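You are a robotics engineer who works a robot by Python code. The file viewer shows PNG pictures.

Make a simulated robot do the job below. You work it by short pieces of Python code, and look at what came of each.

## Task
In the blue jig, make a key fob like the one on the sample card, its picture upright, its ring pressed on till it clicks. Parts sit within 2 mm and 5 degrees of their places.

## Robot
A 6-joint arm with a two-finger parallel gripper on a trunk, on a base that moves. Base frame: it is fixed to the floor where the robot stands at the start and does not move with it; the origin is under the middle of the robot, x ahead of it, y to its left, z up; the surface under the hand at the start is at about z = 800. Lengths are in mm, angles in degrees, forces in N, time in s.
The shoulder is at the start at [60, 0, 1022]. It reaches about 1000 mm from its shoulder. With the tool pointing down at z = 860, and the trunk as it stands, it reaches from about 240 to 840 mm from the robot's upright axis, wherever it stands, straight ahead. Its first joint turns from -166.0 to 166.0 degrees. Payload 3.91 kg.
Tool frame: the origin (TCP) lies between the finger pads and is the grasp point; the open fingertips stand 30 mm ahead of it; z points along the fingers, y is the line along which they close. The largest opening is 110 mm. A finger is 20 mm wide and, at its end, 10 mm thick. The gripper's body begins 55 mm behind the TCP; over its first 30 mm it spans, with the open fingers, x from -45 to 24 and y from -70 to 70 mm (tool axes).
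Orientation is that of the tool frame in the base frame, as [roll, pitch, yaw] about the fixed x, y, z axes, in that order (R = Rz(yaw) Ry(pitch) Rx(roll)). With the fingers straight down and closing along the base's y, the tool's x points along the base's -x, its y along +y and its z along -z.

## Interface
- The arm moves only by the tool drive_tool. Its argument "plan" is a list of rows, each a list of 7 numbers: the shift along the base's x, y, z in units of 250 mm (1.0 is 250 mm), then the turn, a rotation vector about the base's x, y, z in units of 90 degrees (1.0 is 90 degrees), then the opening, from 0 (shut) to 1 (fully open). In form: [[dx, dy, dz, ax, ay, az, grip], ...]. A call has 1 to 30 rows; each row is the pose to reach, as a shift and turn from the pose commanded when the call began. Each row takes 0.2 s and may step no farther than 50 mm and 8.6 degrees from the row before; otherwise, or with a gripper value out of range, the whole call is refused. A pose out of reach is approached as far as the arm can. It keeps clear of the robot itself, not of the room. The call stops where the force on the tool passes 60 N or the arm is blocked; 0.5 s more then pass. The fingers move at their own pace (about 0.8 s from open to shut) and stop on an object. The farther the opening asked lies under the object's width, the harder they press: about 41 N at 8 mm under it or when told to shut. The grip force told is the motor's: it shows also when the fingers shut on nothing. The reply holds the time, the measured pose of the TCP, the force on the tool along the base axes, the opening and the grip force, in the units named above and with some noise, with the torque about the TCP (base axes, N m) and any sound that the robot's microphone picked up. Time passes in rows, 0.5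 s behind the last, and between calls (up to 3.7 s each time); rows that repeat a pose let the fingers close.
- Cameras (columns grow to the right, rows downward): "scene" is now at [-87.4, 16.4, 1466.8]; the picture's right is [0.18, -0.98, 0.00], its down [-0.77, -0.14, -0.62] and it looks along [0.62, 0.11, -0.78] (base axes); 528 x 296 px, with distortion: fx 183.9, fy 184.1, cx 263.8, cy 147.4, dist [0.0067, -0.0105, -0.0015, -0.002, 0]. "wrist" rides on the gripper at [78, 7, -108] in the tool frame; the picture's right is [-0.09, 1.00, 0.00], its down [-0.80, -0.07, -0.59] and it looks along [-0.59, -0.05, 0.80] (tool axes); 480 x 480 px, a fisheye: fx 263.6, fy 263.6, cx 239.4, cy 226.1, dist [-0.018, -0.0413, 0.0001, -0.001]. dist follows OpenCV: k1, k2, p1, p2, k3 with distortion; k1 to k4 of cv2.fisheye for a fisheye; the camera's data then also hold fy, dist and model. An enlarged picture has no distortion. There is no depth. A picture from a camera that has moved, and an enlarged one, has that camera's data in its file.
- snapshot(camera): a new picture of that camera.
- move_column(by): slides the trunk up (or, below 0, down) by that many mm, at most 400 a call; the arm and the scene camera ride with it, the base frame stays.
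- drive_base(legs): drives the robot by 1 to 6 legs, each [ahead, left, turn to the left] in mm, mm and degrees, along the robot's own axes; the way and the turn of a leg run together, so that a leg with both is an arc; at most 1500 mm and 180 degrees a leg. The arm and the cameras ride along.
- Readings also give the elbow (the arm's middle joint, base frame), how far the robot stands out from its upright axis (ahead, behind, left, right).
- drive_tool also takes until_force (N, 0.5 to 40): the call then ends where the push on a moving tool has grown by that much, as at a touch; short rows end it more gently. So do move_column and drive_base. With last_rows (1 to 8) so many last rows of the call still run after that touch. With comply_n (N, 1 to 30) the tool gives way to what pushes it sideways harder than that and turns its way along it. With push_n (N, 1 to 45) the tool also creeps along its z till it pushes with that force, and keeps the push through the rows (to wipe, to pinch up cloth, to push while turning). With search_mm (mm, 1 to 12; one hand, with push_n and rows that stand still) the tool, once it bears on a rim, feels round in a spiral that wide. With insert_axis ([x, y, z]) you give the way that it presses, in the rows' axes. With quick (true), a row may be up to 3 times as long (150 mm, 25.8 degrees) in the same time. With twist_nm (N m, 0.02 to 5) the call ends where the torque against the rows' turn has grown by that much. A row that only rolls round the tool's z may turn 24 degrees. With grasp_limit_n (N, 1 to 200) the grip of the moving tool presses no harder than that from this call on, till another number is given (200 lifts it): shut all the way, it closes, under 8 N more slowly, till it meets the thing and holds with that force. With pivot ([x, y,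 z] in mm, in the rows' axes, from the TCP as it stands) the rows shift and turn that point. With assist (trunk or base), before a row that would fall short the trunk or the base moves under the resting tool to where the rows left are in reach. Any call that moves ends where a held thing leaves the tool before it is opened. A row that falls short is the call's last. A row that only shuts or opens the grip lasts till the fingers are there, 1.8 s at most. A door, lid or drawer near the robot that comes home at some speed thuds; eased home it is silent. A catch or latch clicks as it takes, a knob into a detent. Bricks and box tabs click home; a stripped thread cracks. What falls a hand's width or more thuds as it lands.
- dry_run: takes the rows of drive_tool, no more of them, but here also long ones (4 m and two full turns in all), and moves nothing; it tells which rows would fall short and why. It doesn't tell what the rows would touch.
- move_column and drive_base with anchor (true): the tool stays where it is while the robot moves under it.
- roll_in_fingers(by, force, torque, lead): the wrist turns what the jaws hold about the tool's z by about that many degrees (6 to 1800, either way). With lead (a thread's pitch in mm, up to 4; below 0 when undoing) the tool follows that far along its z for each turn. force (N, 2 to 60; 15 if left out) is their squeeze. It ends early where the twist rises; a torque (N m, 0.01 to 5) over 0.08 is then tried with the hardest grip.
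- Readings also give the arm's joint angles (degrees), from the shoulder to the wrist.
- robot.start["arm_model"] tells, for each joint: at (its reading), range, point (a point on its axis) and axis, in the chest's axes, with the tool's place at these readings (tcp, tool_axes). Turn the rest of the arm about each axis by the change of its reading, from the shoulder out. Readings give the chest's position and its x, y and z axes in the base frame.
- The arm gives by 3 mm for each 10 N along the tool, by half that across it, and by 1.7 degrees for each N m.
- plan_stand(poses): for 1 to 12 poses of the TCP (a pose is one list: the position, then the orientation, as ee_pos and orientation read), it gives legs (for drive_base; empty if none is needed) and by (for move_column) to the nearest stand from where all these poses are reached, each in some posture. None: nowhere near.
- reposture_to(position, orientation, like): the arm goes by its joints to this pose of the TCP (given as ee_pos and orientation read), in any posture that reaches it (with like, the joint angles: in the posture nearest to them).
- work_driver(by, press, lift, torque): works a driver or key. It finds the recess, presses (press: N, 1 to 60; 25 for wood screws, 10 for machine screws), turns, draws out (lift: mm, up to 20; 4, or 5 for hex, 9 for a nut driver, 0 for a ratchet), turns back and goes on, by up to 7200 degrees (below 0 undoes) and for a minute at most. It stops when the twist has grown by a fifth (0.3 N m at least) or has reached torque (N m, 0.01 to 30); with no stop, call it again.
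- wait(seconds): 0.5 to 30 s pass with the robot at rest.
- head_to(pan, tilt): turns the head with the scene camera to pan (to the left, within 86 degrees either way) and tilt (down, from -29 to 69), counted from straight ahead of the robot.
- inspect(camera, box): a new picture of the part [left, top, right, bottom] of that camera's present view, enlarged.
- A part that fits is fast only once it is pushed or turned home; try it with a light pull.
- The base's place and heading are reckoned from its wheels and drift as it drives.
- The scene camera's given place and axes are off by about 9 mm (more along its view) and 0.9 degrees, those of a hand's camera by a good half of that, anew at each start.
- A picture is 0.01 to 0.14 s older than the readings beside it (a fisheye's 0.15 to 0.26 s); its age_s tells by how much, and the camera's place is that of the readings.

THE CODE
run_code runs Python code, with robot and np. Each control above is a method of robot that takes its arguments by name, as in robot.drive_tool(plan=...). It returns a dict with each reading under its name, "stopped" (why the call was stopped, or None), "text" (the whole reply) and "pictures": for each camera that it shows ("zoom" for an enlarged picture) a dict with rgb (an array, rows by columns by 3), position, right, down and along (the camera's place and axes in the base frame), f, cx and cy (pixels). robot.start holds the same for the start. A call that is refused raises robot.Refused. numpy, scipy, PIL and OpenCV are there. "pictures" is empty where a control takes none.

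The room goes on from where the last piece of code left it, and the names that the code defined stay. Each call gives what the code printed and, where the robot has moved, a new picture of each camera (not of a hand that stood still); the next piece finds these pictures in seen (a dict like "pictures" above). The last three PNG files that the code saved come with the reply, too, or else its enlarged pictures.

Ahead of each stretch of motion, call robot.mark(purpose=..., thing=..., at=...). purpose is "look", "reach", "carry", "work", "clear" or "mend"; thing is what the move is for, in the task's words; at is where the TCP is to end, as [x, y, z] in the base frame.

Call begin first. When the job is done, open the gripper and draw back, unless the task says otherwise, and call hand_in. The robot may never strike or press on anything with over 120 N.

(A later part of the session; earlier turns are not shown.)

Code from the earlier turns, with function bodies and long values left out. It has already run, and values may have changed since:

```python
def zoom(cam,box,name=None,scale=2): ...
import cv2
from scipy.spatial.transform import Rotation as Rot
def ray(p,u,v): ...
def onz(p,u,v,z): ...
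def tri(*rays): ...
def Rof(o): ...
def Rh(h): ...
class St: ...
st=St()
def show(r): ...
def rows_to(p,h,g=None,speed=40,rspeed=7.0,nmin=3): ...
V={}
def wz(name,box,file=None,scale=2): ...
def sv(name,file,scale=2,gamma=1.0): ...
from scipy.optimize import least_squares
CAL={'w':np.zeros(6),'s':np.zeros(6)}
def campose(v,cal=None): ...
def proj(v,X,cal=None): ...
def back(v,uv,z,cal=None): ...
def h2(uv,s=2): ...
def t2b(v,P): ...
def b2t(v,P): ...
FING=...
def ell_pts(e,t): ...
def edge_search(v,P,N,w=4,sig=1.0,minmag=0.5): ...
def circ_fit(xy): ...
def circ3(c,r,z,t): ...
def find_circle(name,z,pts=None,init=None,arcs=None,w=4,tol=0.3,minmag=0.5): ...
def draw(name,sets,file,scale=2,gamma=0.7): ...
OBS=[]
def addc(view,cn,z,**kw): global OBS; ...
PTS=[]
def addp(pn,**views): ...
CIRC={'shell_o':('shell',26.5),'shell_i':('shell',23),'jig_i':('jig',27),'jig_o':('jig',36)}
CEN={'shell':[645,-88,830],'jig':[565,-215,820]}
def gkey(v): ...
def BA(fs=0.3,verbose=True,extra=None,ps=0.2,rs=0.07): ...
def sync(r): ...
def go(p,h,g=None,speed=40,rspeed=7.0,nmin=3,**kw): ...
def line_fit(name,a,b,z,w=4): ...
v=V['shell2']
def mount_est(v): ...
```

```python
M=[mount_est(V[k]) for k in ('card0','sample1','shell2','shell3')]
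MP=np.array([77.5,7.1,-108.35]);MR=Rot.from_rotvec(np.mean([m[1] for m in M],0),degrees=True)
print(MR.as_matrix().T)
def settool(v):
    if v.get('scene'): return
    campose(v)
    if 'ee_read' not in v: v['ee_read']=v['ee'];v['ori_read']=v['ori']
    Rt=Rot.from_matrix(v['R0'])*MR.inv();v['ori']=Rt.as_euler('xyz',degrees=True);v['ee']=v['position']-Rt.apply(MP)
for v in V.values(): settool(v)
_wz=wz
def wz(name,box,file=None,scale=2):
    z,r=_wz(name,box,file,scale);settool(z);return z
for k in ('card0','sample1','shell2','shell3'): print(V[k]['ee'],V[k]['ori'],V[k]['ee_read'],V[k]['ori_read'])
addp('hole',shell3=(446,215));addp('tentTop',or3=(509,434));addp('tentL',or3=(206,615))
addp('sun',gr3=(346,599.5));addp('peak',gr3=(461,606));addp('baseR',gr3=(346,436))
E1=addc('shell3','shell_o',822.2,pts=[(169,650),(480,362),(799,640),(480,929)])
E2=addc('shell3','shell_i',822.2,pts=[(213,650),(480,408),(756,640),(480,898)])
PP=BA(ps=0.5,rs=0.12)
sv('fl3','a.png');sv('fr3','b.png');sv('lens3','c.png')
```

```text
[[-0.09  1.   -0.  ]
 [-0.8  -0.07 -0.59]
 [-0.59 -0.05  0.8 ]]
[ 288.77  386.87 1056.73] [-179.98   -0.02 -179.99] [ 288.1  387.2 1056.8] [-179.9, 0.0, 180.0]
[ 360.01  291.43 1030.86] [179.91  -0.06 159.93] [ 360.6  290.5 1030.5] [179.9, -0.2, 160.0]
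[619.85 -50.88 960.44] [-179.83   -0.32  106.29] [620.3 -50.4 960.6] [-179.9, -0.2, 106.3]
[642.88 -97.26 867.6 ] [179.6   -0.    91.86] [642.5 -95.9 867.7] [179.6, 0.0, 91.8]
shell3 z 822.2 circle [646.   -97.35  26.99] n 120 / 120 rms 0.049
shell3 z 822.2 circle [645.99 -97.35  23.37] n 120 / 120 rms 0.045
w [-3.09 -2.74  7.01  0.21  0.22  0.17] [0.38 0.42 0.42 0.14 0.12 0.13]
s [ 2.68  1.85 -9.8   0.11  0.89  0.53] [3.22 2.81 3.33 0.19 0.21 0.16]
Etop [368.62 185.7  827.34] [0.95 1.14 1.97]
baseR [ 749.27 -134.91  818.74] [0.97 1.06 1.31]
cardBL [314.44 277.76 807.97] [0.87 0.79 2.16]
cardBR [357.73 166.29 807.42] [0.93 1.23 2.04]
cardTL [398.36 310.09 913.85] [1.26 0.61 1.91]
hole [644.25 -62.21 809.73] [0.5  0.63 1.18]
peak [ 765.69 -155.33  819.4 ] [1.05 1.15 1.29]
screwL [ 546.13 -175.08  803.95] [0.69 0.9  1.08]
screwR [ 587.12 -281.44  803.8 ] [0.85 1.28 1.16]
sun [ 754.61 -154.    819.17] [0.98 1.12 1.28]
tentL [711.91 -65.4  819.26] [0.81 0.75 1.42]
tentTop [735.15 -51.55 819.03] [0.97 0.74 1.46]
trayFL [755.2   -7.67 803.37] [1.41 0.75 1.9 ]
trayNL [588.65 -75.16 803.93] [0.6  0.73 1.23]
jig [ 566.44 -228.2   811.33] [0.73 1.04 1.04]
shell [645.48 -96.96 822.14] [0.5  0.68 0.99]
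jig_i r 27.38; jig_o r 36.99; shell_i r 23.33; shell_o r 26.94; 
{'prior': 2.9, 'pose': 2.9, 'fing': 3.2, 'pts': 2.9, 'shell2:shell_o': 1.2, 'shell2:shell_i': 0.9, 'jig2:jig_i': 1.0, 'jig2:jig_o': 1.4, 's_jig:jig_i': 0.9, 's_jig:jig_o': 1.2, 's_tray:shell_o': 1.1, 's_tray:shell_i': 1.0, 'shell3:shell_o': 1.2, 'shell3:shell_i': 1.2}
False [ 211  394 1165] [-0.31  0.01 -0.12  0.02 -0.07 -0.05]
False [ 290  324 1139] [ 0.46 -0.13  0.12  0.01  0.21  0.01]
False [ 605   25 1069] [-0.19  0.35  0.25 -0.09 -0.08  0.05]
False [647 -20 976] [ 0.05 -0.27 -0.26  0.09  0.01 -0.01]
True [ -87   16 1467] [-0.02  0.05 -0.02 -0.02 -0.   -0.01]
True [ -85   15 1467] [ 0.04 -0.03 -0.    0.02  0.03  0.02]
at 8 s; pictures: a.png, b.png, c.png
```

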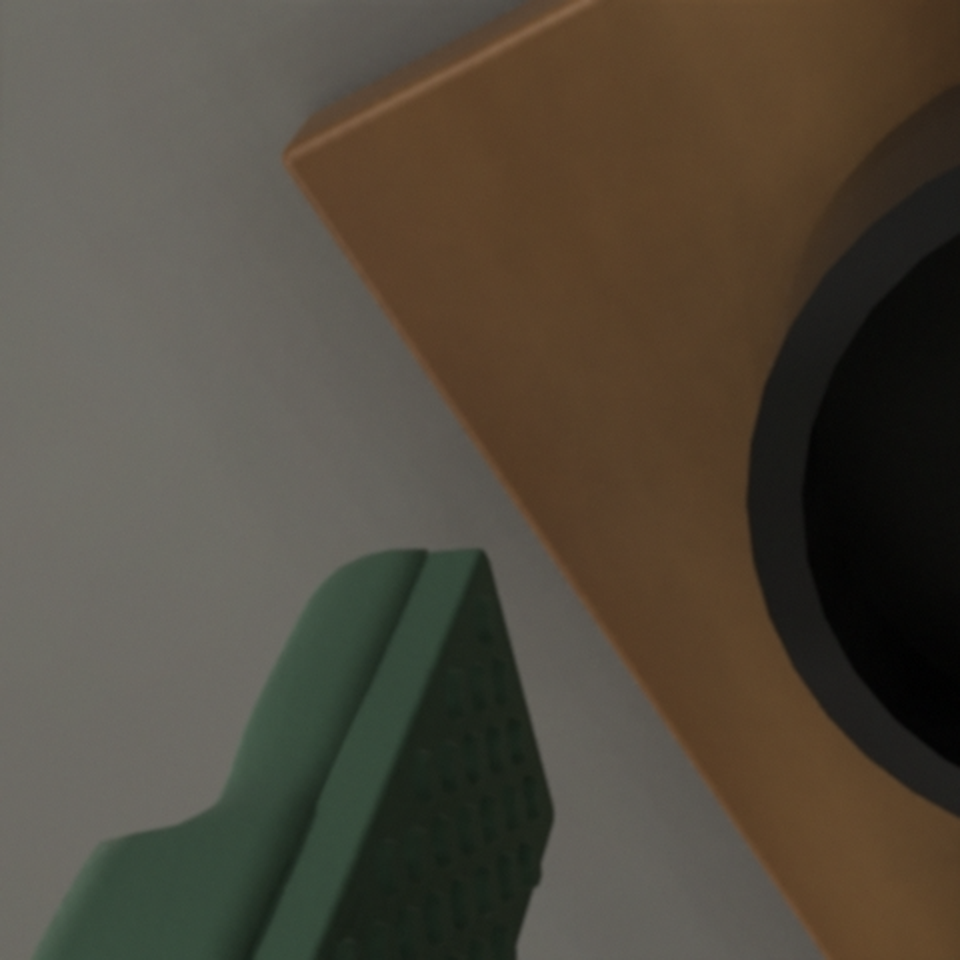

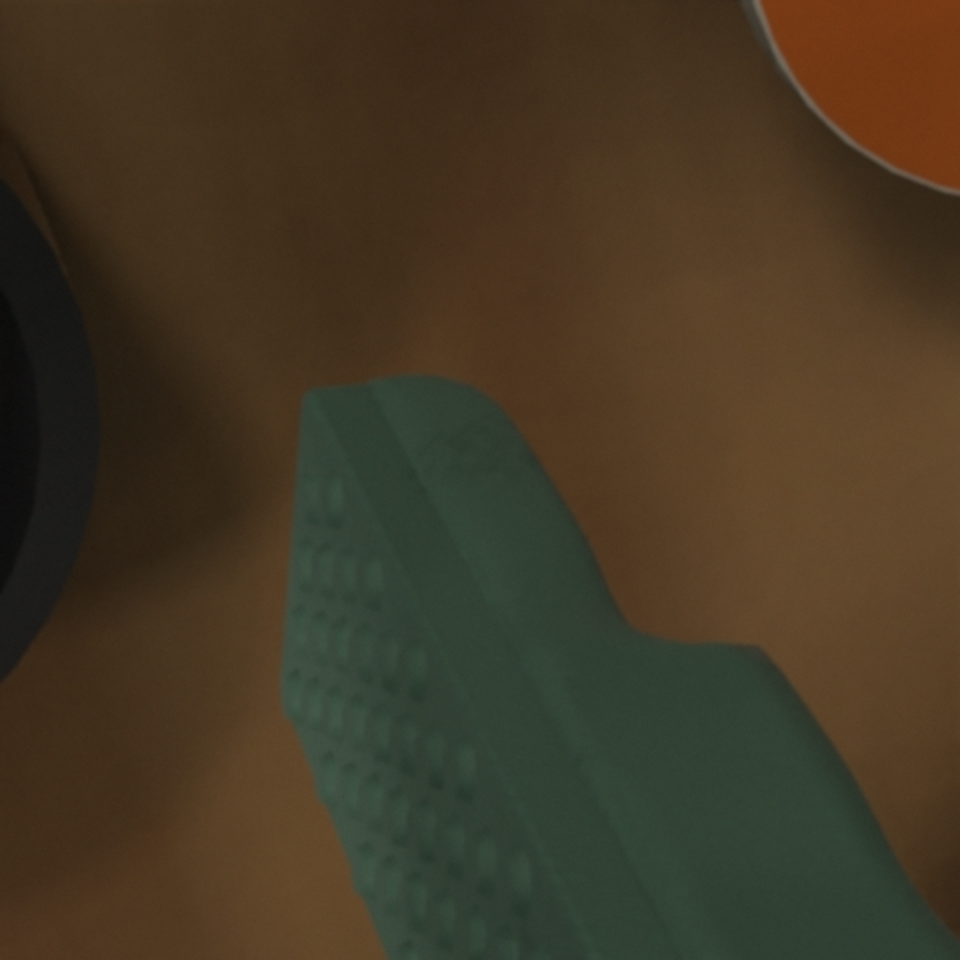

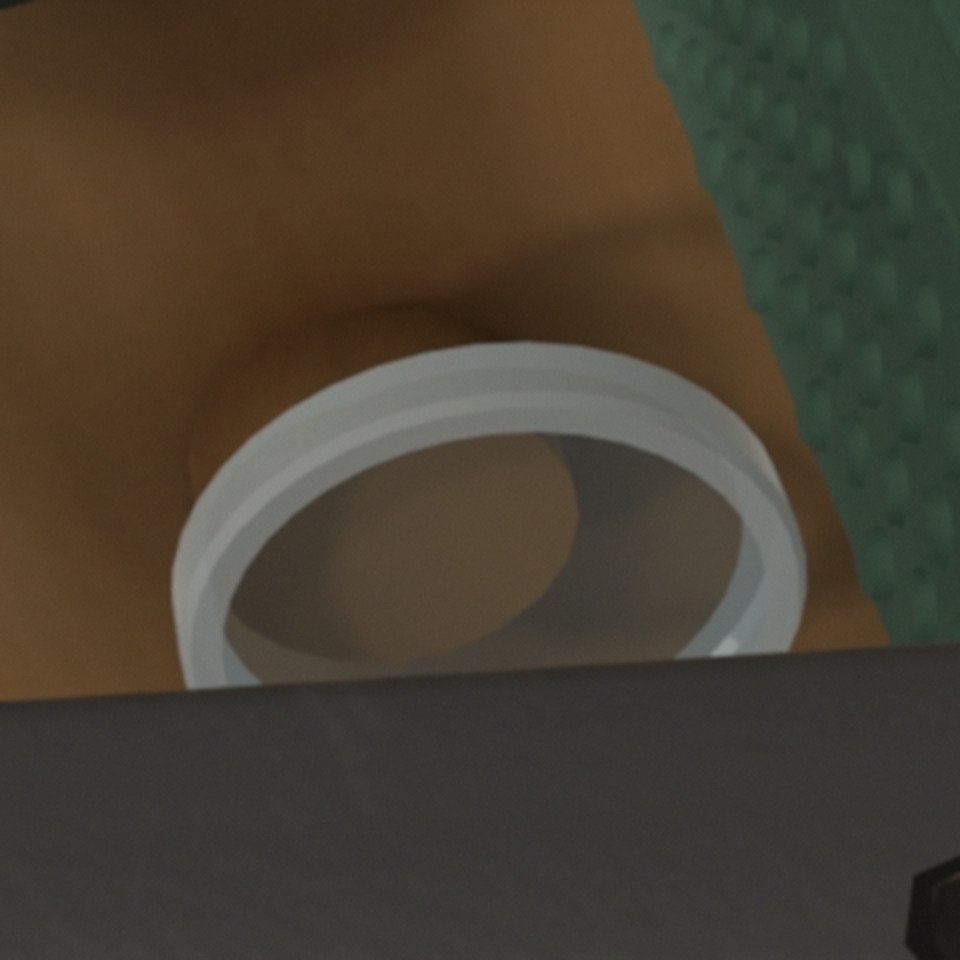

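```python
def back_t(v,uv,zt):
    o,R=campose(v);uv=np.atleast_2d(uv)
    d=np.c_[(uv[:,0]-v['cx'])/v['f'],(uv[:,1]-v['cy'])/v['f'],np.ones(len(uv))]@R.T
    Ri=Rof(v['ori']).inv();o=Ri.apply(o-v['ee']);d=Ri.apply(d)
    return o+d*((zt-o[2])/d[:,2])[:,None]
FING+=[('fl3',[10,-37,30],(485,548)),('fl3',[-10,-37,30],(555,812)),('fr3',[10,37,30],(302,391)),('fr3',[-10,37,30],(280,700))]
for n,P,uv in FING: print(P,back_t(V[n],h2(uv),30))
def height_on_cyl(name,uvs,c,r,zr):
    out=[]
    zz=np.arange(zr[0],zr[1],.05)
    for uv in uvs:
        e=[abs(np.linalg.norm(back(V[name],h2(uv),z)[0,:2]-c[:2])-r) for z in zz];out.append(zz[np.argmin(e)])
    return np.array(out)
print('jig floor',height_on_cyl('jig2',[(480,690),(430,688)],CEN['jig'],27.38,(795,812)))
for a,b in [((715,587),(718,557)),((639,595),(644,565)),((680,497),(686,468))]:
    A=back(V['jig2'],h2(a),811.33)[0];print(A,height_on_cyl('jig2',[b],A,0,(795,812)))
print('slot',back(V['jig2'],h2([(680,497),(630,505),(715,587),(639,595)]),811.33))
print('shell bottom',height_on_cyl('shell2',[(400,297),(330,321)],CEN['shell'],26.94,(795,822)),height_on_cyl('s_tray',[(290,483)],CEN['shell'],26.94,(795,822)))
print('shell floor',height_on_cyl('shell2',[(470,800)],CEN['shell'],23.33,(795,822)),height_on_cyl('s_tray',[(280,360)],CEN['shell'],23.33,(795,822)))
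p,E=find_circle('gr3',819.1,pts=[(570,305),(735,430),(390,698),(300,405),(620,615)],arcs=[(-100,150)],w=2)
print('pic bottom',height_on_cyl('gr3',[(540,280),(400,309),(280,385)],p,p[2]+.15,(805,820)))
p,E=find_circle('or3',819.1,pts=[(500,288),(671,460),(320,813),(145,640)],w=2)
print('pic bottom',height_on_cyl('or3',[(128,620),(230,405)],p,p[2]+.15,(805,820)))
line_fit('shell3',(368,310),(353,140),809);line_fit('shell3',(537,295),(525,130),809);line_fit('gr3',(370,436),(630,432),819.1)
sv('shell2','a.png',gamma=0.45);sv('s_shell','b.png',gamma=0.5);sv('s_ring','c.png',gamma=0.8)
```

```text
[10, -55, 30] [[  9.61 -55.04  30.  ]]
[-10, -55, 30] [[ -9.63 -55.16  30.  ]]
[10, 55, 30] [[ 9.53 55.12 30.  ]]
[-10, 55, 30] [[-9.18 54.99 30.  ]]
[10, -37, 30] [[  9.66 -37.37  30.  ]]
[-10, -37, 30] [[ -9.09 -37.31  30.  ]]
[10, 37, 30] [[ 9.52 37.15 30.  ]]
[-10, 37, 30] [[-10.04  37.25  30.  ]]
jig floor [803.95 803.75]
[ 603.9  -221.41  811.33] [805.7]
[ 594.31 -224.76  811.33] [805.65]
[ 597.71 -206.66  811.33] [805.75]
slot [[ 597.71 -206.66  811.33]
 [ 591.62 -209.25  811.33]
 [ 603.9  -221.41  811.33]
 [ 594.31 -224.76  811.33]]
shell bottom [804.1  804.55] [807.25]
shell floor [809.3] [810.65]
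gr3 z 819.1 circle [ 762.41 -145.3    22.8 ] n 81 / 84 rms 0.092
pic bottom [815.15 815.2  815.65]
or3 z 819.1 circle [728.85 -63.74  22.92] n 111 / 120 rms 0.111
pic bottom [815.75 816.35]
shell3 line [637.78 -70.16 809.  ] [637.22 -56.85 809.  ] heading 92.41 n 40
shell3 line [651.47 -69.79 809.  ] [650.91 -56.9  809.  ] heading 92.46 n 40
gr3 line [ 751.11 -135.35  819.1 ] [ 774.41 -136.51  819.1 ] heading -2.85 n 40
at 8 s; pictures: a.png, b.png, c.png
```

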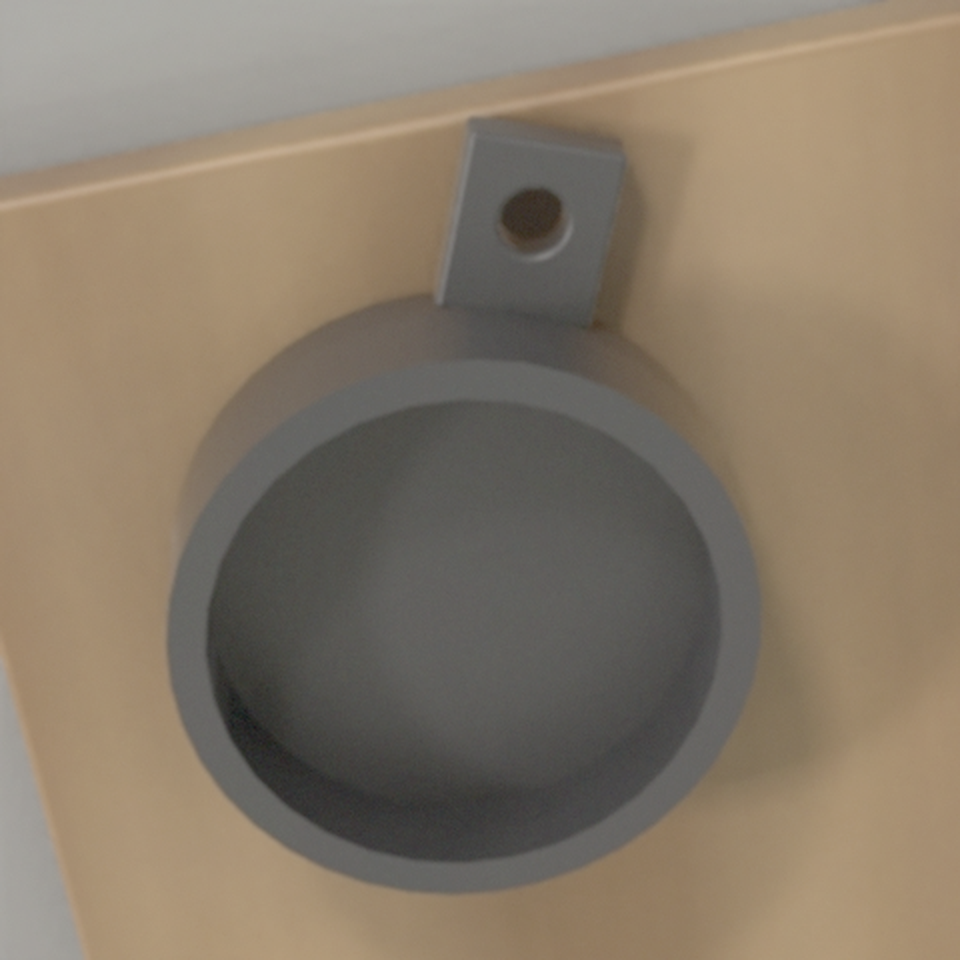

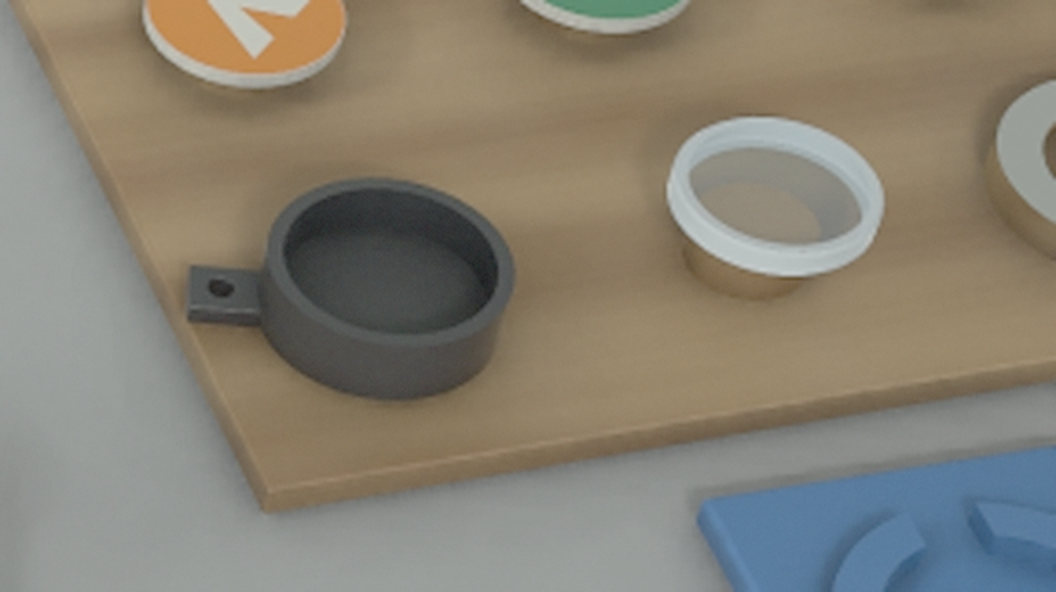

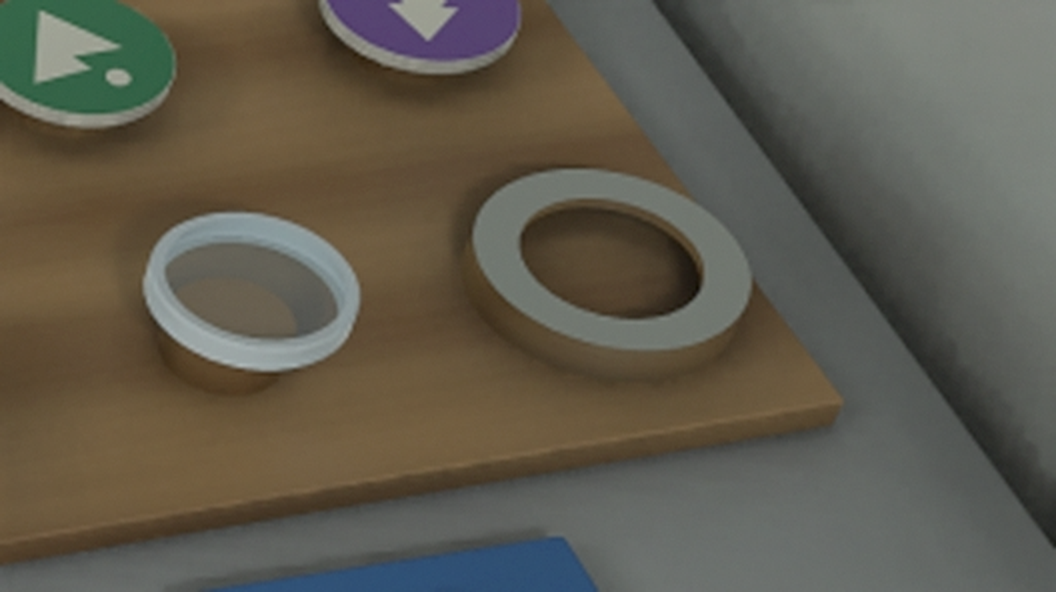

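```python
def vsync(v): st.p=v['ee'].copy();st.R=Rof(v['ori'])
vsync(V['shell3'])
r=go([645.2,-97.3,843.2],92.4,nmin=4)
z=wz('shell4',[170,115,320,265],'a.png');print(z['ee'],z['ori'])
E1=addc('shell4','shell_o',822.14,init=[645.5,-97,26.94],w=10)
E2=addc('shell4','shell_i',822.14,init=[645.5,-97,23.33],w=10)
draw('shell4',[E1,E2],'a.png')
```

```text
{'stopped': None, 'time_s': 9.2, 'ee_pos': [647.1, -97.5, 843.3], 'orientation': [-179.7, 0.0, 91.9], 'ft_force': [-0.3, -0.9, 0.0], 'wrist_torque': [-0.01, 0.01, 0.01], 'width': 73.9, 'gripper_force': 0.0, 'joint angles': [3.1, 56.1, 0.0, 70.3, -0.1, 53.9, 85.1], 'chest position': [2.4, -1.0, 1021.6]}
[646.58 -95.92 842.63] [-179.69   -0.05   91.83]
shell4 z 822.14 circle [646.01 -96.86  26.73] n 120 / 120 rms 0.049
shell4 z 822.14 circle [646.01 -96.87  23.14] n 120 / 120 rms 0.044
at 9 s; pictures: scene, wrist, a.png
```

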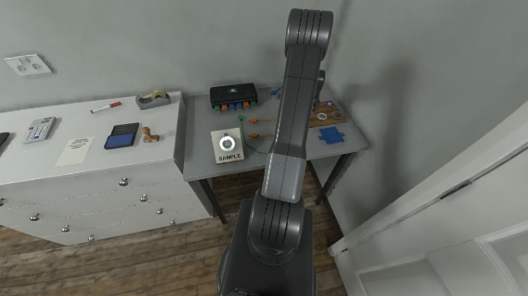

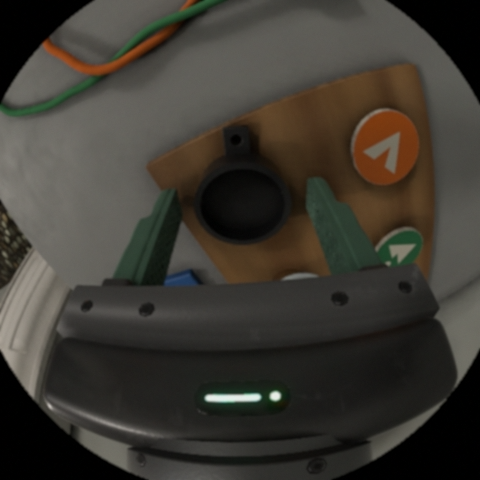

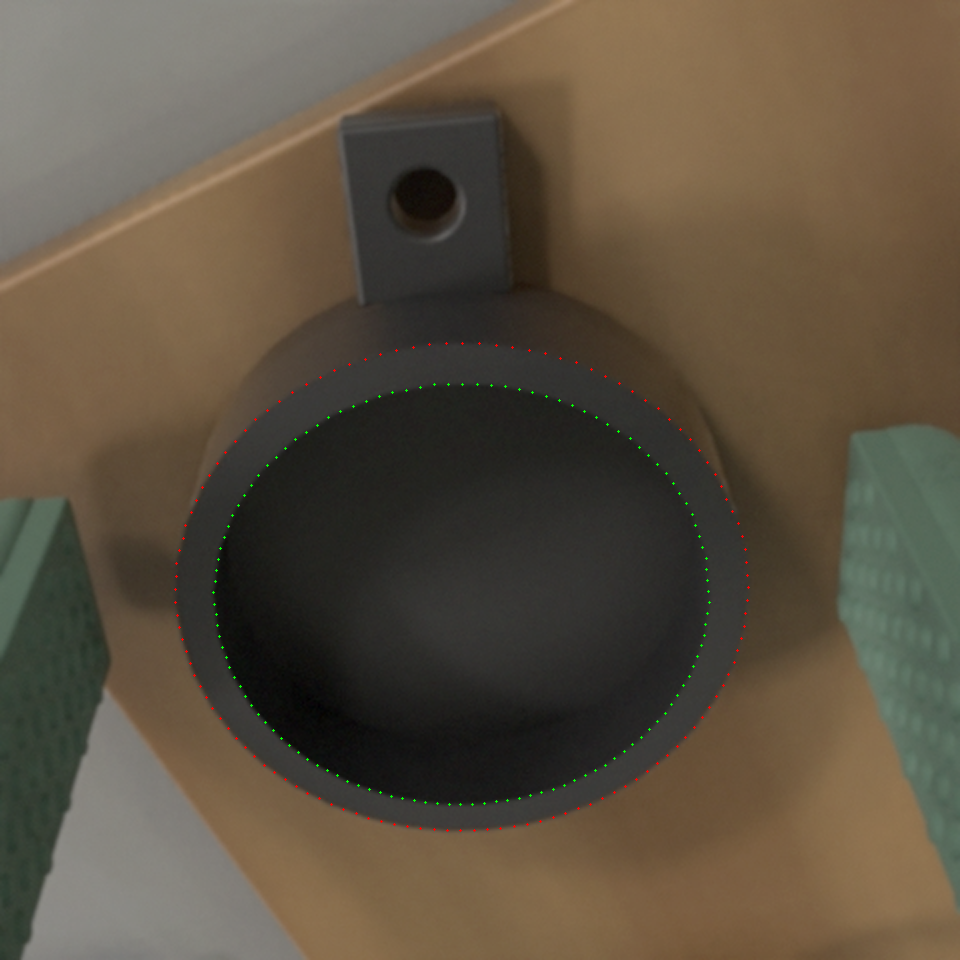

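```python
r=robot.drive_tool(plan=[[0,0,0,0,0,0,0]],grasp_limit_n=20);st.g=0;sync(r);show(r);print(r['text'])
```

```text
{'stopped': None, 'time_s': 10.7, 'ee_pos': [647.3, -97.2, 843.7], 'orientation': [-179.5, 0.1, 92.5], 'ft_force': [-0.1, 0.8, 1.8], 'wrist_torque': [0.0, -0.04, 0.0], 'width': 53.4, 'gripper_force': 16.8, 'joint angles': [3.0, 56.1, 0.0, 70.0, 0.0, 54.3, 84.5], 'chest position': [2.3, -1.0, 1021.6]}
time_s: 10.7
ee_pos: [647.3, -97.2, 843.7]
orientation: [-179.5, 0.1, 92.5]
ft_force: [-0.1, 0.8, 1.8]
mean force: [0.16, 0.19, 0.1]
wrist_torque: [0.0, -0.04, 0.0]
width: 53.4
gripper_force: 16.8
joint angles: [3.0, 56.1, 0.0, 70.0, 0.0, 54.3, 84.5]
elbow: [387.2, -15.5, 1302.7]
joints allow a turn about the tool's z of: [80.0, -250.0]
trunk travel left (down, up): [-437.0, 103.0]
robot x, y, heading: [2.8, 3.8, -0.1]
stands out: [704.0, 280.0, 280.0, 280.0]
chest position: [2.3, -1.0, 1021.6]
chest axes: [[1.0, 0.0, -0.0017], [0.0, 1.0, 0.0002], [0.0017, -0.0002, 1.0]]
head pan, tilt: [10.1, 51.3]
at 11 s; pictures: scene, wrist
```

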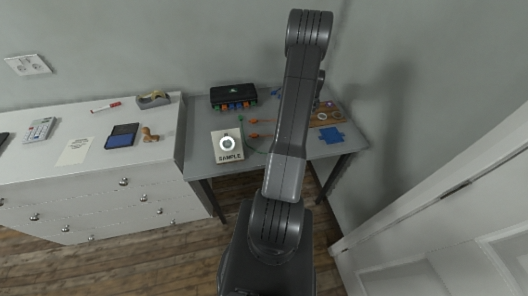

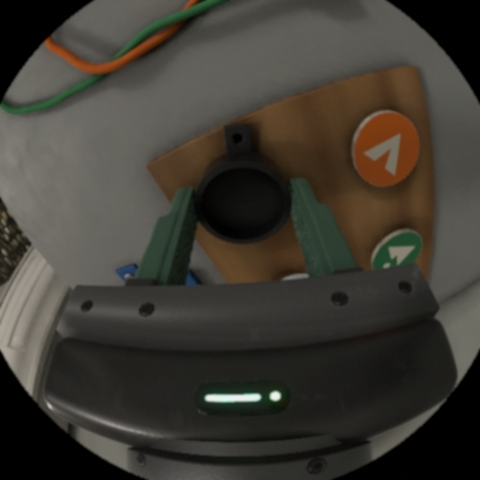

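```python
z=wz('shell5',[170,115,320,265]);print(z['ee'],z['ori'])
p1,E1=find_circle('shell5',822.14,pts=[(181,590),(465,343),(754,590),(465,830)],w=8)
p2,E2=find_circle('shell5',822.14,init=[p1[0],p1[1],p1[2]*.866],w=4)
draw('shell5',[E1,E2],'a.png')
addp('hole',shell4=(427,203))
PP=BA(ps=0.5,rs=0.12)
for zt in (20.5,21,21.5,22): print(zt,circ_fit(back_t(z,E1,zt)[:,:2])[0],circ_fit(back_t(z,E2,zt)[:,:2])[0])
```

```text
[646.1  -96.24 843.19] [-179.49   -0.02   92.42]
shell5 z 822.14 circle [645.75 -96.83  26.88] n 110 / 120 rms 0.070
shell5 z 822.14 circle [645.74 -96.86  23.28] n 120 / 120 rms 0.047
w [-3.01 -2.88  7.24  0.2   0.22  0.14] [0.34 0.36 0.35 0.13 0.11 0.11]
s [  2.69   2.4  -10.77   0.11   0.91   0.5 ] [3.15 2.77 3.25 0.19 0.21 0.16]
Etop [368.79 185.43 826.55] [0.93 1.14 1.93]
baseR [ 749.83 -135.38  817.86] [0.86 0.94 1.18]
cardBL [314.5  277.64 807.15] [0.83 0.78 2.13]
cardBR [357.89 165.98 806.58] [0.91 1.22 2.  ]
cardTL [398.49 310.08 913.29] [1.24 0.59 1.89]
hole [644.54 -62.55 808.75] [0.39 0.51 1.01]
peak [ 766.29 -155.83  818.54] [0.93 1.02 1.16]
screwL [ 546.27 -175.67  803.15] [0.6  0.8  0.93]
screwR [ 587.39 -282.23  803.01] [0.73 1.15 1.  ]
sun [ 755.18 -154.5   818.31] [0.86 1.   1.14]
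tentL [712.36 -65.73 818.34] [0.71 0.63 1.29]
tentTop [735.66 -51.83 818.11] [0.87 0.61 1.33]
trayFL [755.76  -7.86 802.35] [1.32 0.63 1.79]
trayNL [588.82 -75.56 803.06] [0.54 0.64 1.1 ]
jig [ 566.64 -228.89  810.53] [0.63 0.92 0.87]
shell [645.79 -97.39 821.28] [0.39 0.56 0.81]
jig_i r 27.44; jig_o r 37.07; shell_i r 23.37; shell_o r 27.00; 
{'prior': 3.0, 'pose': 3.2, 'fing': 4.8, 'pts': 3.0, 'shell2:shell_o': 1.2, 'shell2:shell_i': 0.9, 'jig2:jig_i': 1.1, 'jig2:jig_o': 1.4, 's_jig:jig_i': 0.9, 's_jig:jig_o': 1.3, 's_tray:shell_o': 1.1, 's_tray:shell_i': 1.0, 'shell3:shell_o': 1.2, 'shell3:shell_i': 1.2, 'shell4:shell_o': 1.2, 'shell4:shell_i': 1.1}
False [ 211  394 1165] [-0.31 -0.03 -0.12  0.05 -0.07 -0.02]
False [ 290  324 1139] [ 0.44 -0.18  0.13  0.02  0.2   0.01]
False [ 605   25 1069] [-0.14  0.4   0.39 -0.08 -0.06  0.06]
False [647 -20 976] [ 0.24 -0.28  0.07  0.1   0.03  0.  ]
False [652 -18 951] [-0.2   0.02 -0.54 -0.04 -0.03 -0.01]
True [ -87   16 1467] [-0.03  0.07 -0.03 -0.03 -0.01 -0.01]
True [ -85   15 1467] [ 0.05 -0.05 -0.    0.03  0.04  0.03]
20.5 [-0.14 -0.04 26.72] [-0.18 -0.08 23.13]
21 [-0.46 -0.05 26.83] [-0.49 -0.1  23.23]
21.5 [-0.77 -0.07 26.94] [-0.81 -0.12 23.32]
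22 [-1.08 -0.08 27.05] [-1.12 -0.13 23.42]
at 11 s; pictures: a.png
```

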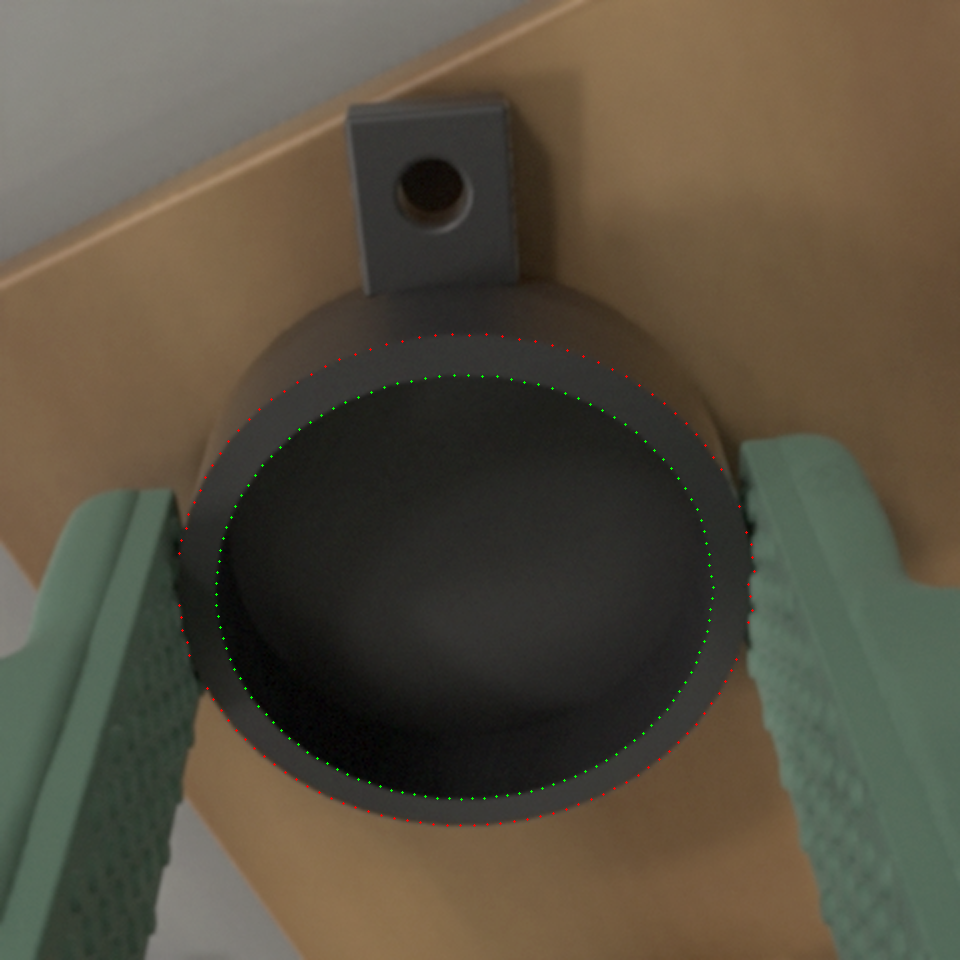

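```python
st.p=np.array([646.7,-96.7,843.3]);st.R=Rof([-179.65,0.05,92.35])
def ss(t): t=np.clip(t,0,1);return t*t*(3-2*t)
def run_poses(P,Rs,G,**kw):
    rows=[[float(x) for x in (*((np.array(p)-st.p)/250),*((R*st.R.inv()).as_rotvec(degrees=True)/90),g)] for p,R,g in zip(P,Rs,G)]
    r=robot.drive_tool(plan=rows,**kw);st.r=r
    if r['stopped']: sync(r)
    else: st.p=np.array(P[-1],float);st.R=Rs[-1]
    st.g=G[-1];show(r)
    for l in r['text'].split('\n'):
        if not l.split(':')[0] in ('time_s','ee_pos','orientation','ft_force','wrist_torque','width','gripper_force','joint angles','elbow',"joints allow a turn about the tool's z of",'trunk travel left (down, up)','robot x, y, heading','stands out','chest position','chest axes','head pan, tilt'): print('>>',l)
    return r
def arc(p,h,ztop,n,g=None,t1=0.15,t2=0.9,up=0.35,dn=0.6,gt=0.3,hold=0,dry=False,**kw):
    p=np.array(p,float);rv=(Rh(h)*st.R.inv()).as_rotvec();g=st.g if g is None else g
    P=[];Rs=[];G=[]
    for i in range(1,n+1):
        t=i/n;s=ss((t-t1)/(t2-t1))
        q=st.p+(p-st.p)*s;q[2]=st.p[2]+(ztop-st.p[2])*ss(t/up)+(p[2]-ztop)*ss((t-dn)/(1-dn))
        P.append(q);Rs.append(Rot.from_rotvec(rv*s)*st.R);G.append(g if t>=gt else st.g)
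    P+=[P[-1]]*hold;Rs+=[Rs[-1]]*hold;G+=[G[-1]]*hold
    if dry:
        for q,R,g in zip(P,Rs,G): print(q,R.as_euler('xyz',degrees=True)[2].round(1),round(g*110,1))
        return
    return run_poses(P,Rs,G,**kw)
def lin(p,h=None,n=3,g=None,hold=0,smooth=True,**kw):
    p=np.array(p,float);rv=np.zeros(3) if h is None else (Rh(h)*st.R.inv()).as_rotvec();g=st.g if g is None else g
    S=[ss(i/n) if smooth else i/n for i in range(1,n+1)]+[1]*hold
    return run_poses([st.p+(p-st.p)*s for s in S],[Rot.from_rotvec(rv*s)*st.R for s in S],[g]*len(S),**kw)
def hv(h): return np.array([np.cos(np.radians(h)),np.sin(np.radians(h)),0])
tgt=np.array([566.64,-228.89,857])+0.96*hv(21.4)
robot.mark(purpose='carry',thing='black shell into the blue jig',at=[float(tgt[0]),float(tgt[1]),845])
r=arc(tgt,21.4,876,18)
```

```text
{'stopped': 'stopped in row 14: the held thing left the tool; the commanded pose is now the measured one', 'time_s': 14.0, 'ee_pos': [576.7, -213.8, 871.4], 'orientation': [180.0, 0.3, 29.5], 'ft_force': [0.0, -0.7, 1.1], 'wrist_torque': [-0.01, 0.0, 0.03], 'width': 33.8, 'gripper_force': 0.0, 'joint angles': [15.7, 50.2, 0.0, 77.2, -0.3, 52.5, 135.0], 'chest position': [2.0, 0.2, 1020.9]}
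>> stopped in row 14: the held thing left the tool; the commanded pose is now the measured one
at 14 s; pictures: scene, wrist
```

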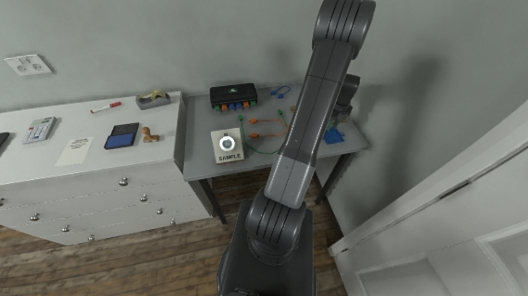

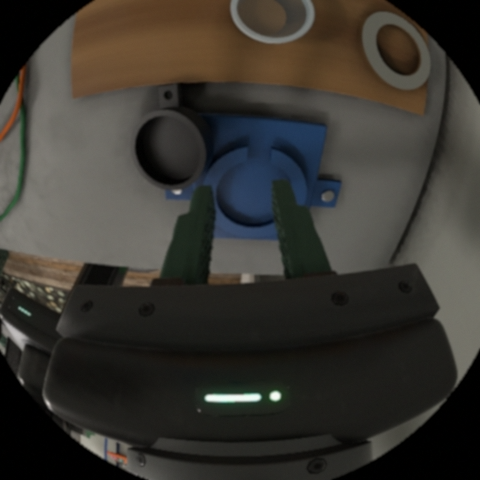

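```python
z=wz('drop1',[115,75,245,205]);print(z['ee'],z['ori']);sv('drop1','a.png',gamma=0.6)
z=wz('jig6',[185,100,350,265]);print(z['ee'],z['ori']);sv('jig6','b.png',gamma=0.7)
z=wz('ring6',[350,5,445,100]);z=wz('lens6',[225,0,320,95])
zz=zoom('scene',[300,95,380,150],'c.png')
```

```text
[ 577.54 -213.45  871.42] [-179.98   -0.03   29.44]
[ 577.54 -213.45  871.42] [-179.98   -0.03   29.44]
at 15 s; pictures: a.png, b.png, c.png
```

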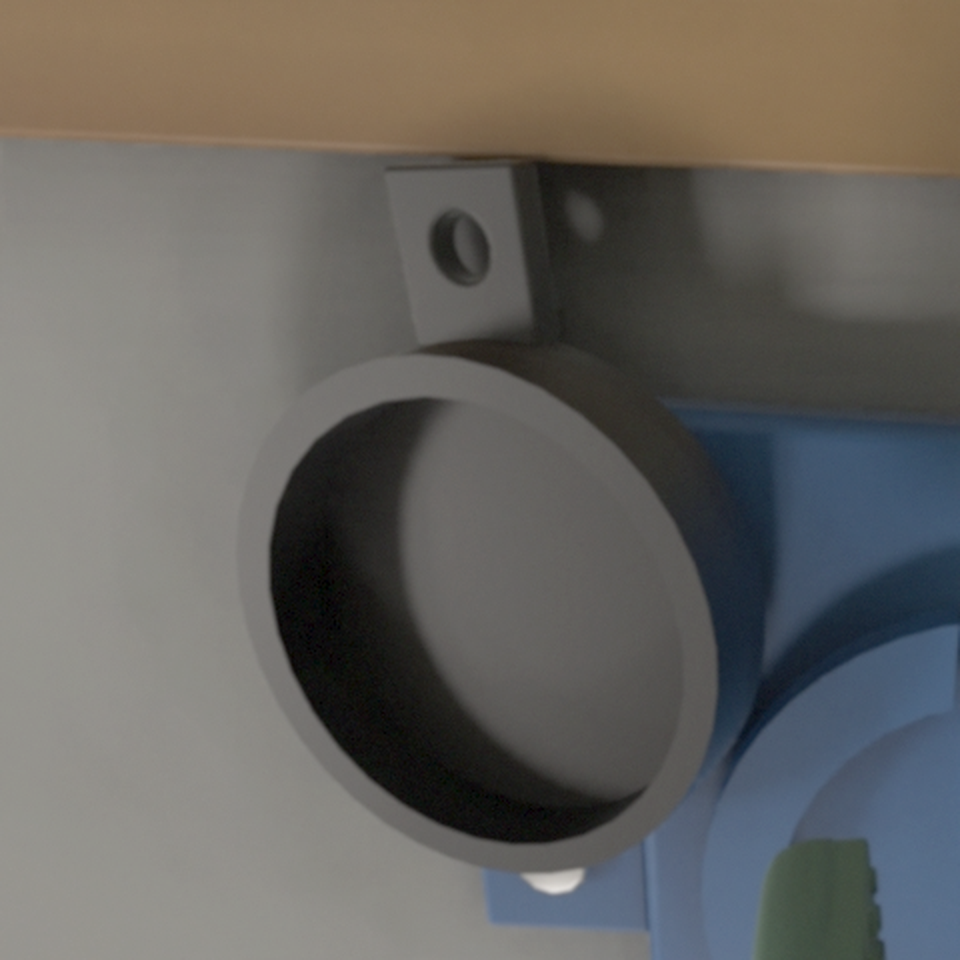

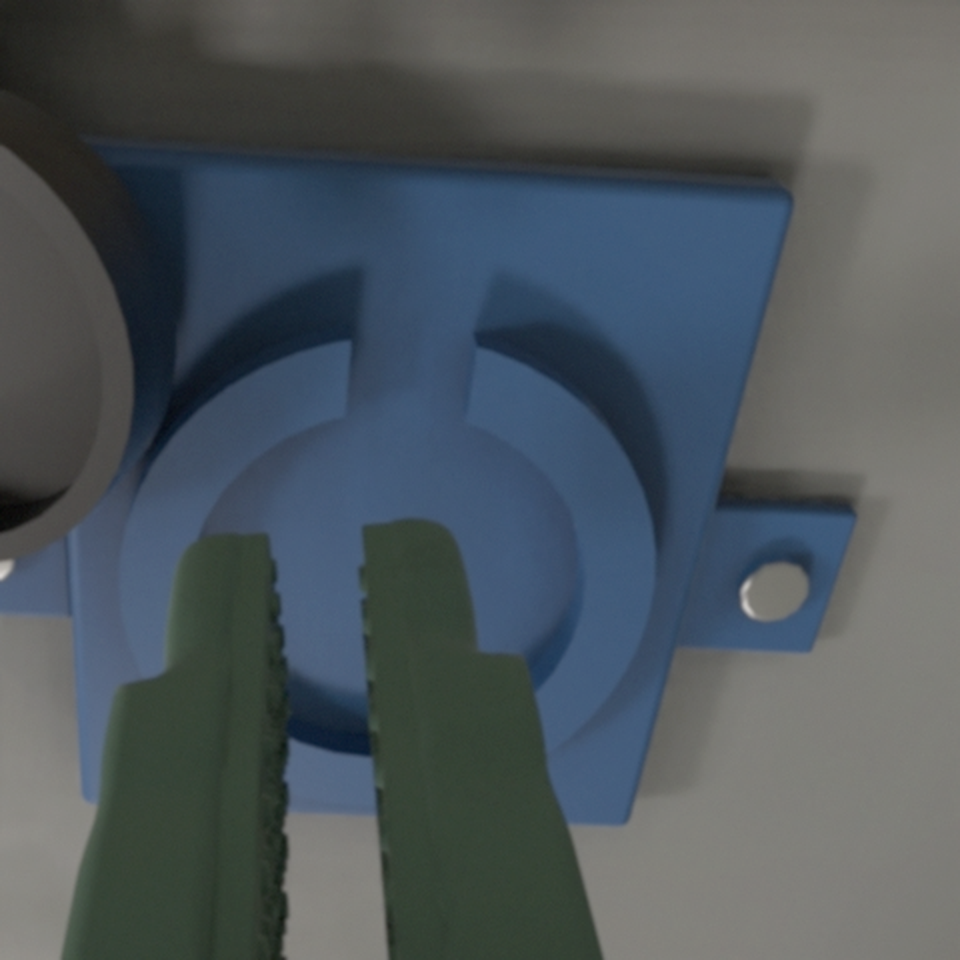

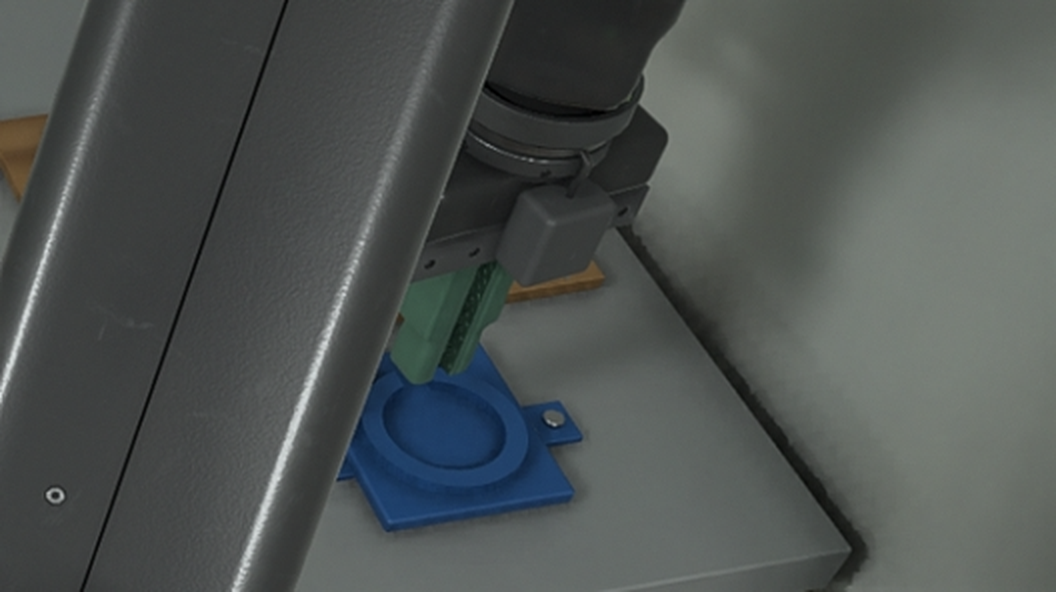

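```python
def find_ellipse(name,pts,w=4,keep=None):
    v=V[name];e=cv2.fitEllipse(h2(pts).astype(np.float32))
    for ww in (w,2.5,2):
        P,N=ell_pts(e,np.radians(np.arange(0,360,3.)))
        if keep is not None: k=keep(P*2);P=P[k];N=N[k]
        E,m=edge_search(v,P,N,ww)
        for it in range(3):
            e=cv2.fitEllipse(E.astype(np.float32));Q,_=ell_pts(e,np.radians(np.arange(0,360,.1)))
            d=np.linalg.norm(E[:,None]-Q[None],axis=2).min(1);E=E[d<max(1.0,np.percentile(d,90))]
    return E
def back_plane(v,uv,c,n):
    o,R=campose(v);uv=np.atleast_2d(uv)
    d=np.c_[(uv[:,0]-v['cx'])/v['f'],(uv[:,1]-v['cy'])/v['f'],np.ones(len(uv))]@R.T
    return o+d*(((c-o)@n)/(d@n))[:,None]
def fit3d(items,c0,n0=(0,0)):
    def nn(x): n=np.array([x[3],x[4],1]);return n/np.linalg.norm(n)
    f=lambda x:np.concatenate([np.linalg.norm(back_plane(V[k],E,x[:3],nn(x))-x[:3],axis=1)-r for k,E,r in items])
    s=least_squares(f,[*c0,*n0],loss='soft_l1',f_scale=.1);n=nn(s.x)
    print('c',s.x[:3],'n',n.round(4).tolist(),'tilt %.2f toward %.1f'%(np.degrees(np.arccos(n[2])),np.degrees(np.arctan2(n[1],n[0]))),'rms %.3f'%f(s.x).std())
    return s.x[:3],n
Eo=find_ellipse('drop1',[(237,560),(300,395),(415,355),(600,440),(718,680),(660,825),(540,871),(350,790)])
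Ei=find_ellipse('drop1',[(269,565),(320,435),(430,398),(590,480),(684,680),(645,790),(530,843),(370,770)])
c,n=fit3d([('drop1',Eo,27.0),('drop1',Ei,23.37)],[580,-160,820],(0,.15))
H=back_plane(V['drop1'],h2((459,246)),c-12.5*n,n)[0];tx=H-(c-12.5*n);print('tab',tx,np.linalg.norm(tx),np.degrees(np.arctan2(tx[1],tx[0])))
tx/=np.linalg.norm(tx);ty=np.cross(-n,tx)
draw('drop1',[Eo,Ei],'a.png')
E1=addc('jig6','jig_i',810.5,pts=[(345,417),(470,422),(581,590),(230,487),(330,749)],arcs=[(42,92),(-120,2)])
E2=addc('jig6','jig_o',810.5,pts=[(345,341),(480,348),(656,570),(200,406),(600,710)],arcs=[(38,90),(-115,6)])
draw('jig6',[E1,E2],'b.png')
addp('screwR',jig6=(777,591))
PP=BA(ps=0.5,rs=0.12)
t=np.radians(np.arange(0,360,5));bot=c-18*n+27*(np.outer(np.cos(t),tx)+np.outer(np.sin(t),ty));print('lowest',bot[bot[:,2].argmin()])
sv('ring6','c.png',gamma=.7)
```

```text
c [ 577.7  -161.11  820.41] n [-0.0607, 0.2316, 0.9709] tilt 13.85 toward 104.7 rms 0.073
tab [31.27 15.91 -1.84] 35.13291431841976 26.964827547094387
jig6 z 810.5 circle [ 566.1  -229.13   27.62] n 49 / 58 rms 0.070
jig6 z 810.5 circle [ 566.13 -229.12   37.32] n 57 / 59 rms 0.062
w [-2.94 -2.96  7.23  0.16  0.19  0.12] [0.33 0.35 0.35 0.12 0.11 0.11]
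s [  1.94   1.61 -10.32   0.07   0.96   0.47] [3.06 2.64 2.58 0.18 0.2  0.15]
Etop [368.79 185.47 826.83] [0.91 1.07 1.83]
baseR [ 749.76 -135.35  818.13] [0.77 0.82 1.09]
cardBL [314.56 277.59 807.33] [0.81 0.75 2.06]
cardBR [357.91 166.01 806.88] [0.89 1.14 1.88]
cardTL [398.48 310.07 913.41] [1.24 0.58 1.87]
hole [644.52 -62.57 809.03] [0.35 0.42 0.9 ]
peak [ 766.21 -155.8   818.8 ] [0.82 0.89 1.07]
screwL [ 546.32 -175.62  803.58] [0.48 0.57 0.76]
screwR [ 587.49 -282.31  803.42] [0.57 0.79 0.8 ]
sun [ 755.11 -154.47  818.58] [0.76 0.87 1.04]
tentL [712.3  -65.74 818.59] [0.66 0.56 1.22]
tentTop [735.58 -51.86 818.31] [0.83 0.55 1.27]
trayFL [755.67  -7.93 802.51] [1.29 0.59 1.74]
trayNL [588.83 -75.57 803.38] [0.49 0.55 0.99]
jig [ 566.68 -228.77  811.02] [0.49 0.6  0.68]
shell [645.77 -97.37 821.58] [0.33 0.43 0.69]
jig_i r 27.43; jig_o r 37.06; shell_i r 23.36; shell_o r 26.98; 
{'prior': 2.9, 'pose': 3.4, 'fing': 4.8, 'pts': 3.1, 'shell2:shell_o': 1.3, 'shell2:shell_i': 0.9, 'jig2:jig_i': 1.2, 'jig2:jig_o': 1.4, 's_jig:jig_i': 1.0, 's_jig:jig_o': 1.4, 's_tray:shell_o': 1.1, 's_tray:shell_i': 1.0, 'shell3:shell_o': 1.2, 'shell3:shell_i': 1.2, 'shell4:shell_o': 1.2, 'shell4:shell_i': 1.1, 'jig6:jig_i': 1.2, 'jig6:jig_o': 1.0}
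False [ 211  394 1165] [-0.31 -0.04 -0.1   0.06 -0.07 -0.02]
False [ 290  324 1139] [ 0.45 -0.17  0.13  0.02  0.21  0.02]
False [ 605   25 1069] [-0.09  0.41  0.29 -0.1  -0.06  0.05]
False [647 -20 976] [ 0.2  -0.18 -0.06  0.08  0.04  0.  ]
False [ 648 -182  980] [ 0.03 -0.22  0.29  0.03 -0.02 -0.01]
False [652 -18 951] [-0.23  0.14 -0.66 -0.05 -0.02 -0.01]
True [ -87   16 1467] [-0.03  0.06 -0.02 -0.03 -0.01 -0.01]
True [ -85   15 1467] [ 0.05 -0.05 -0.01  0.03  0.03  0.03]
lowest [ 573.23 -139.66  796.47]
at 15 s; pictures: a.png, b.png, c.png
```

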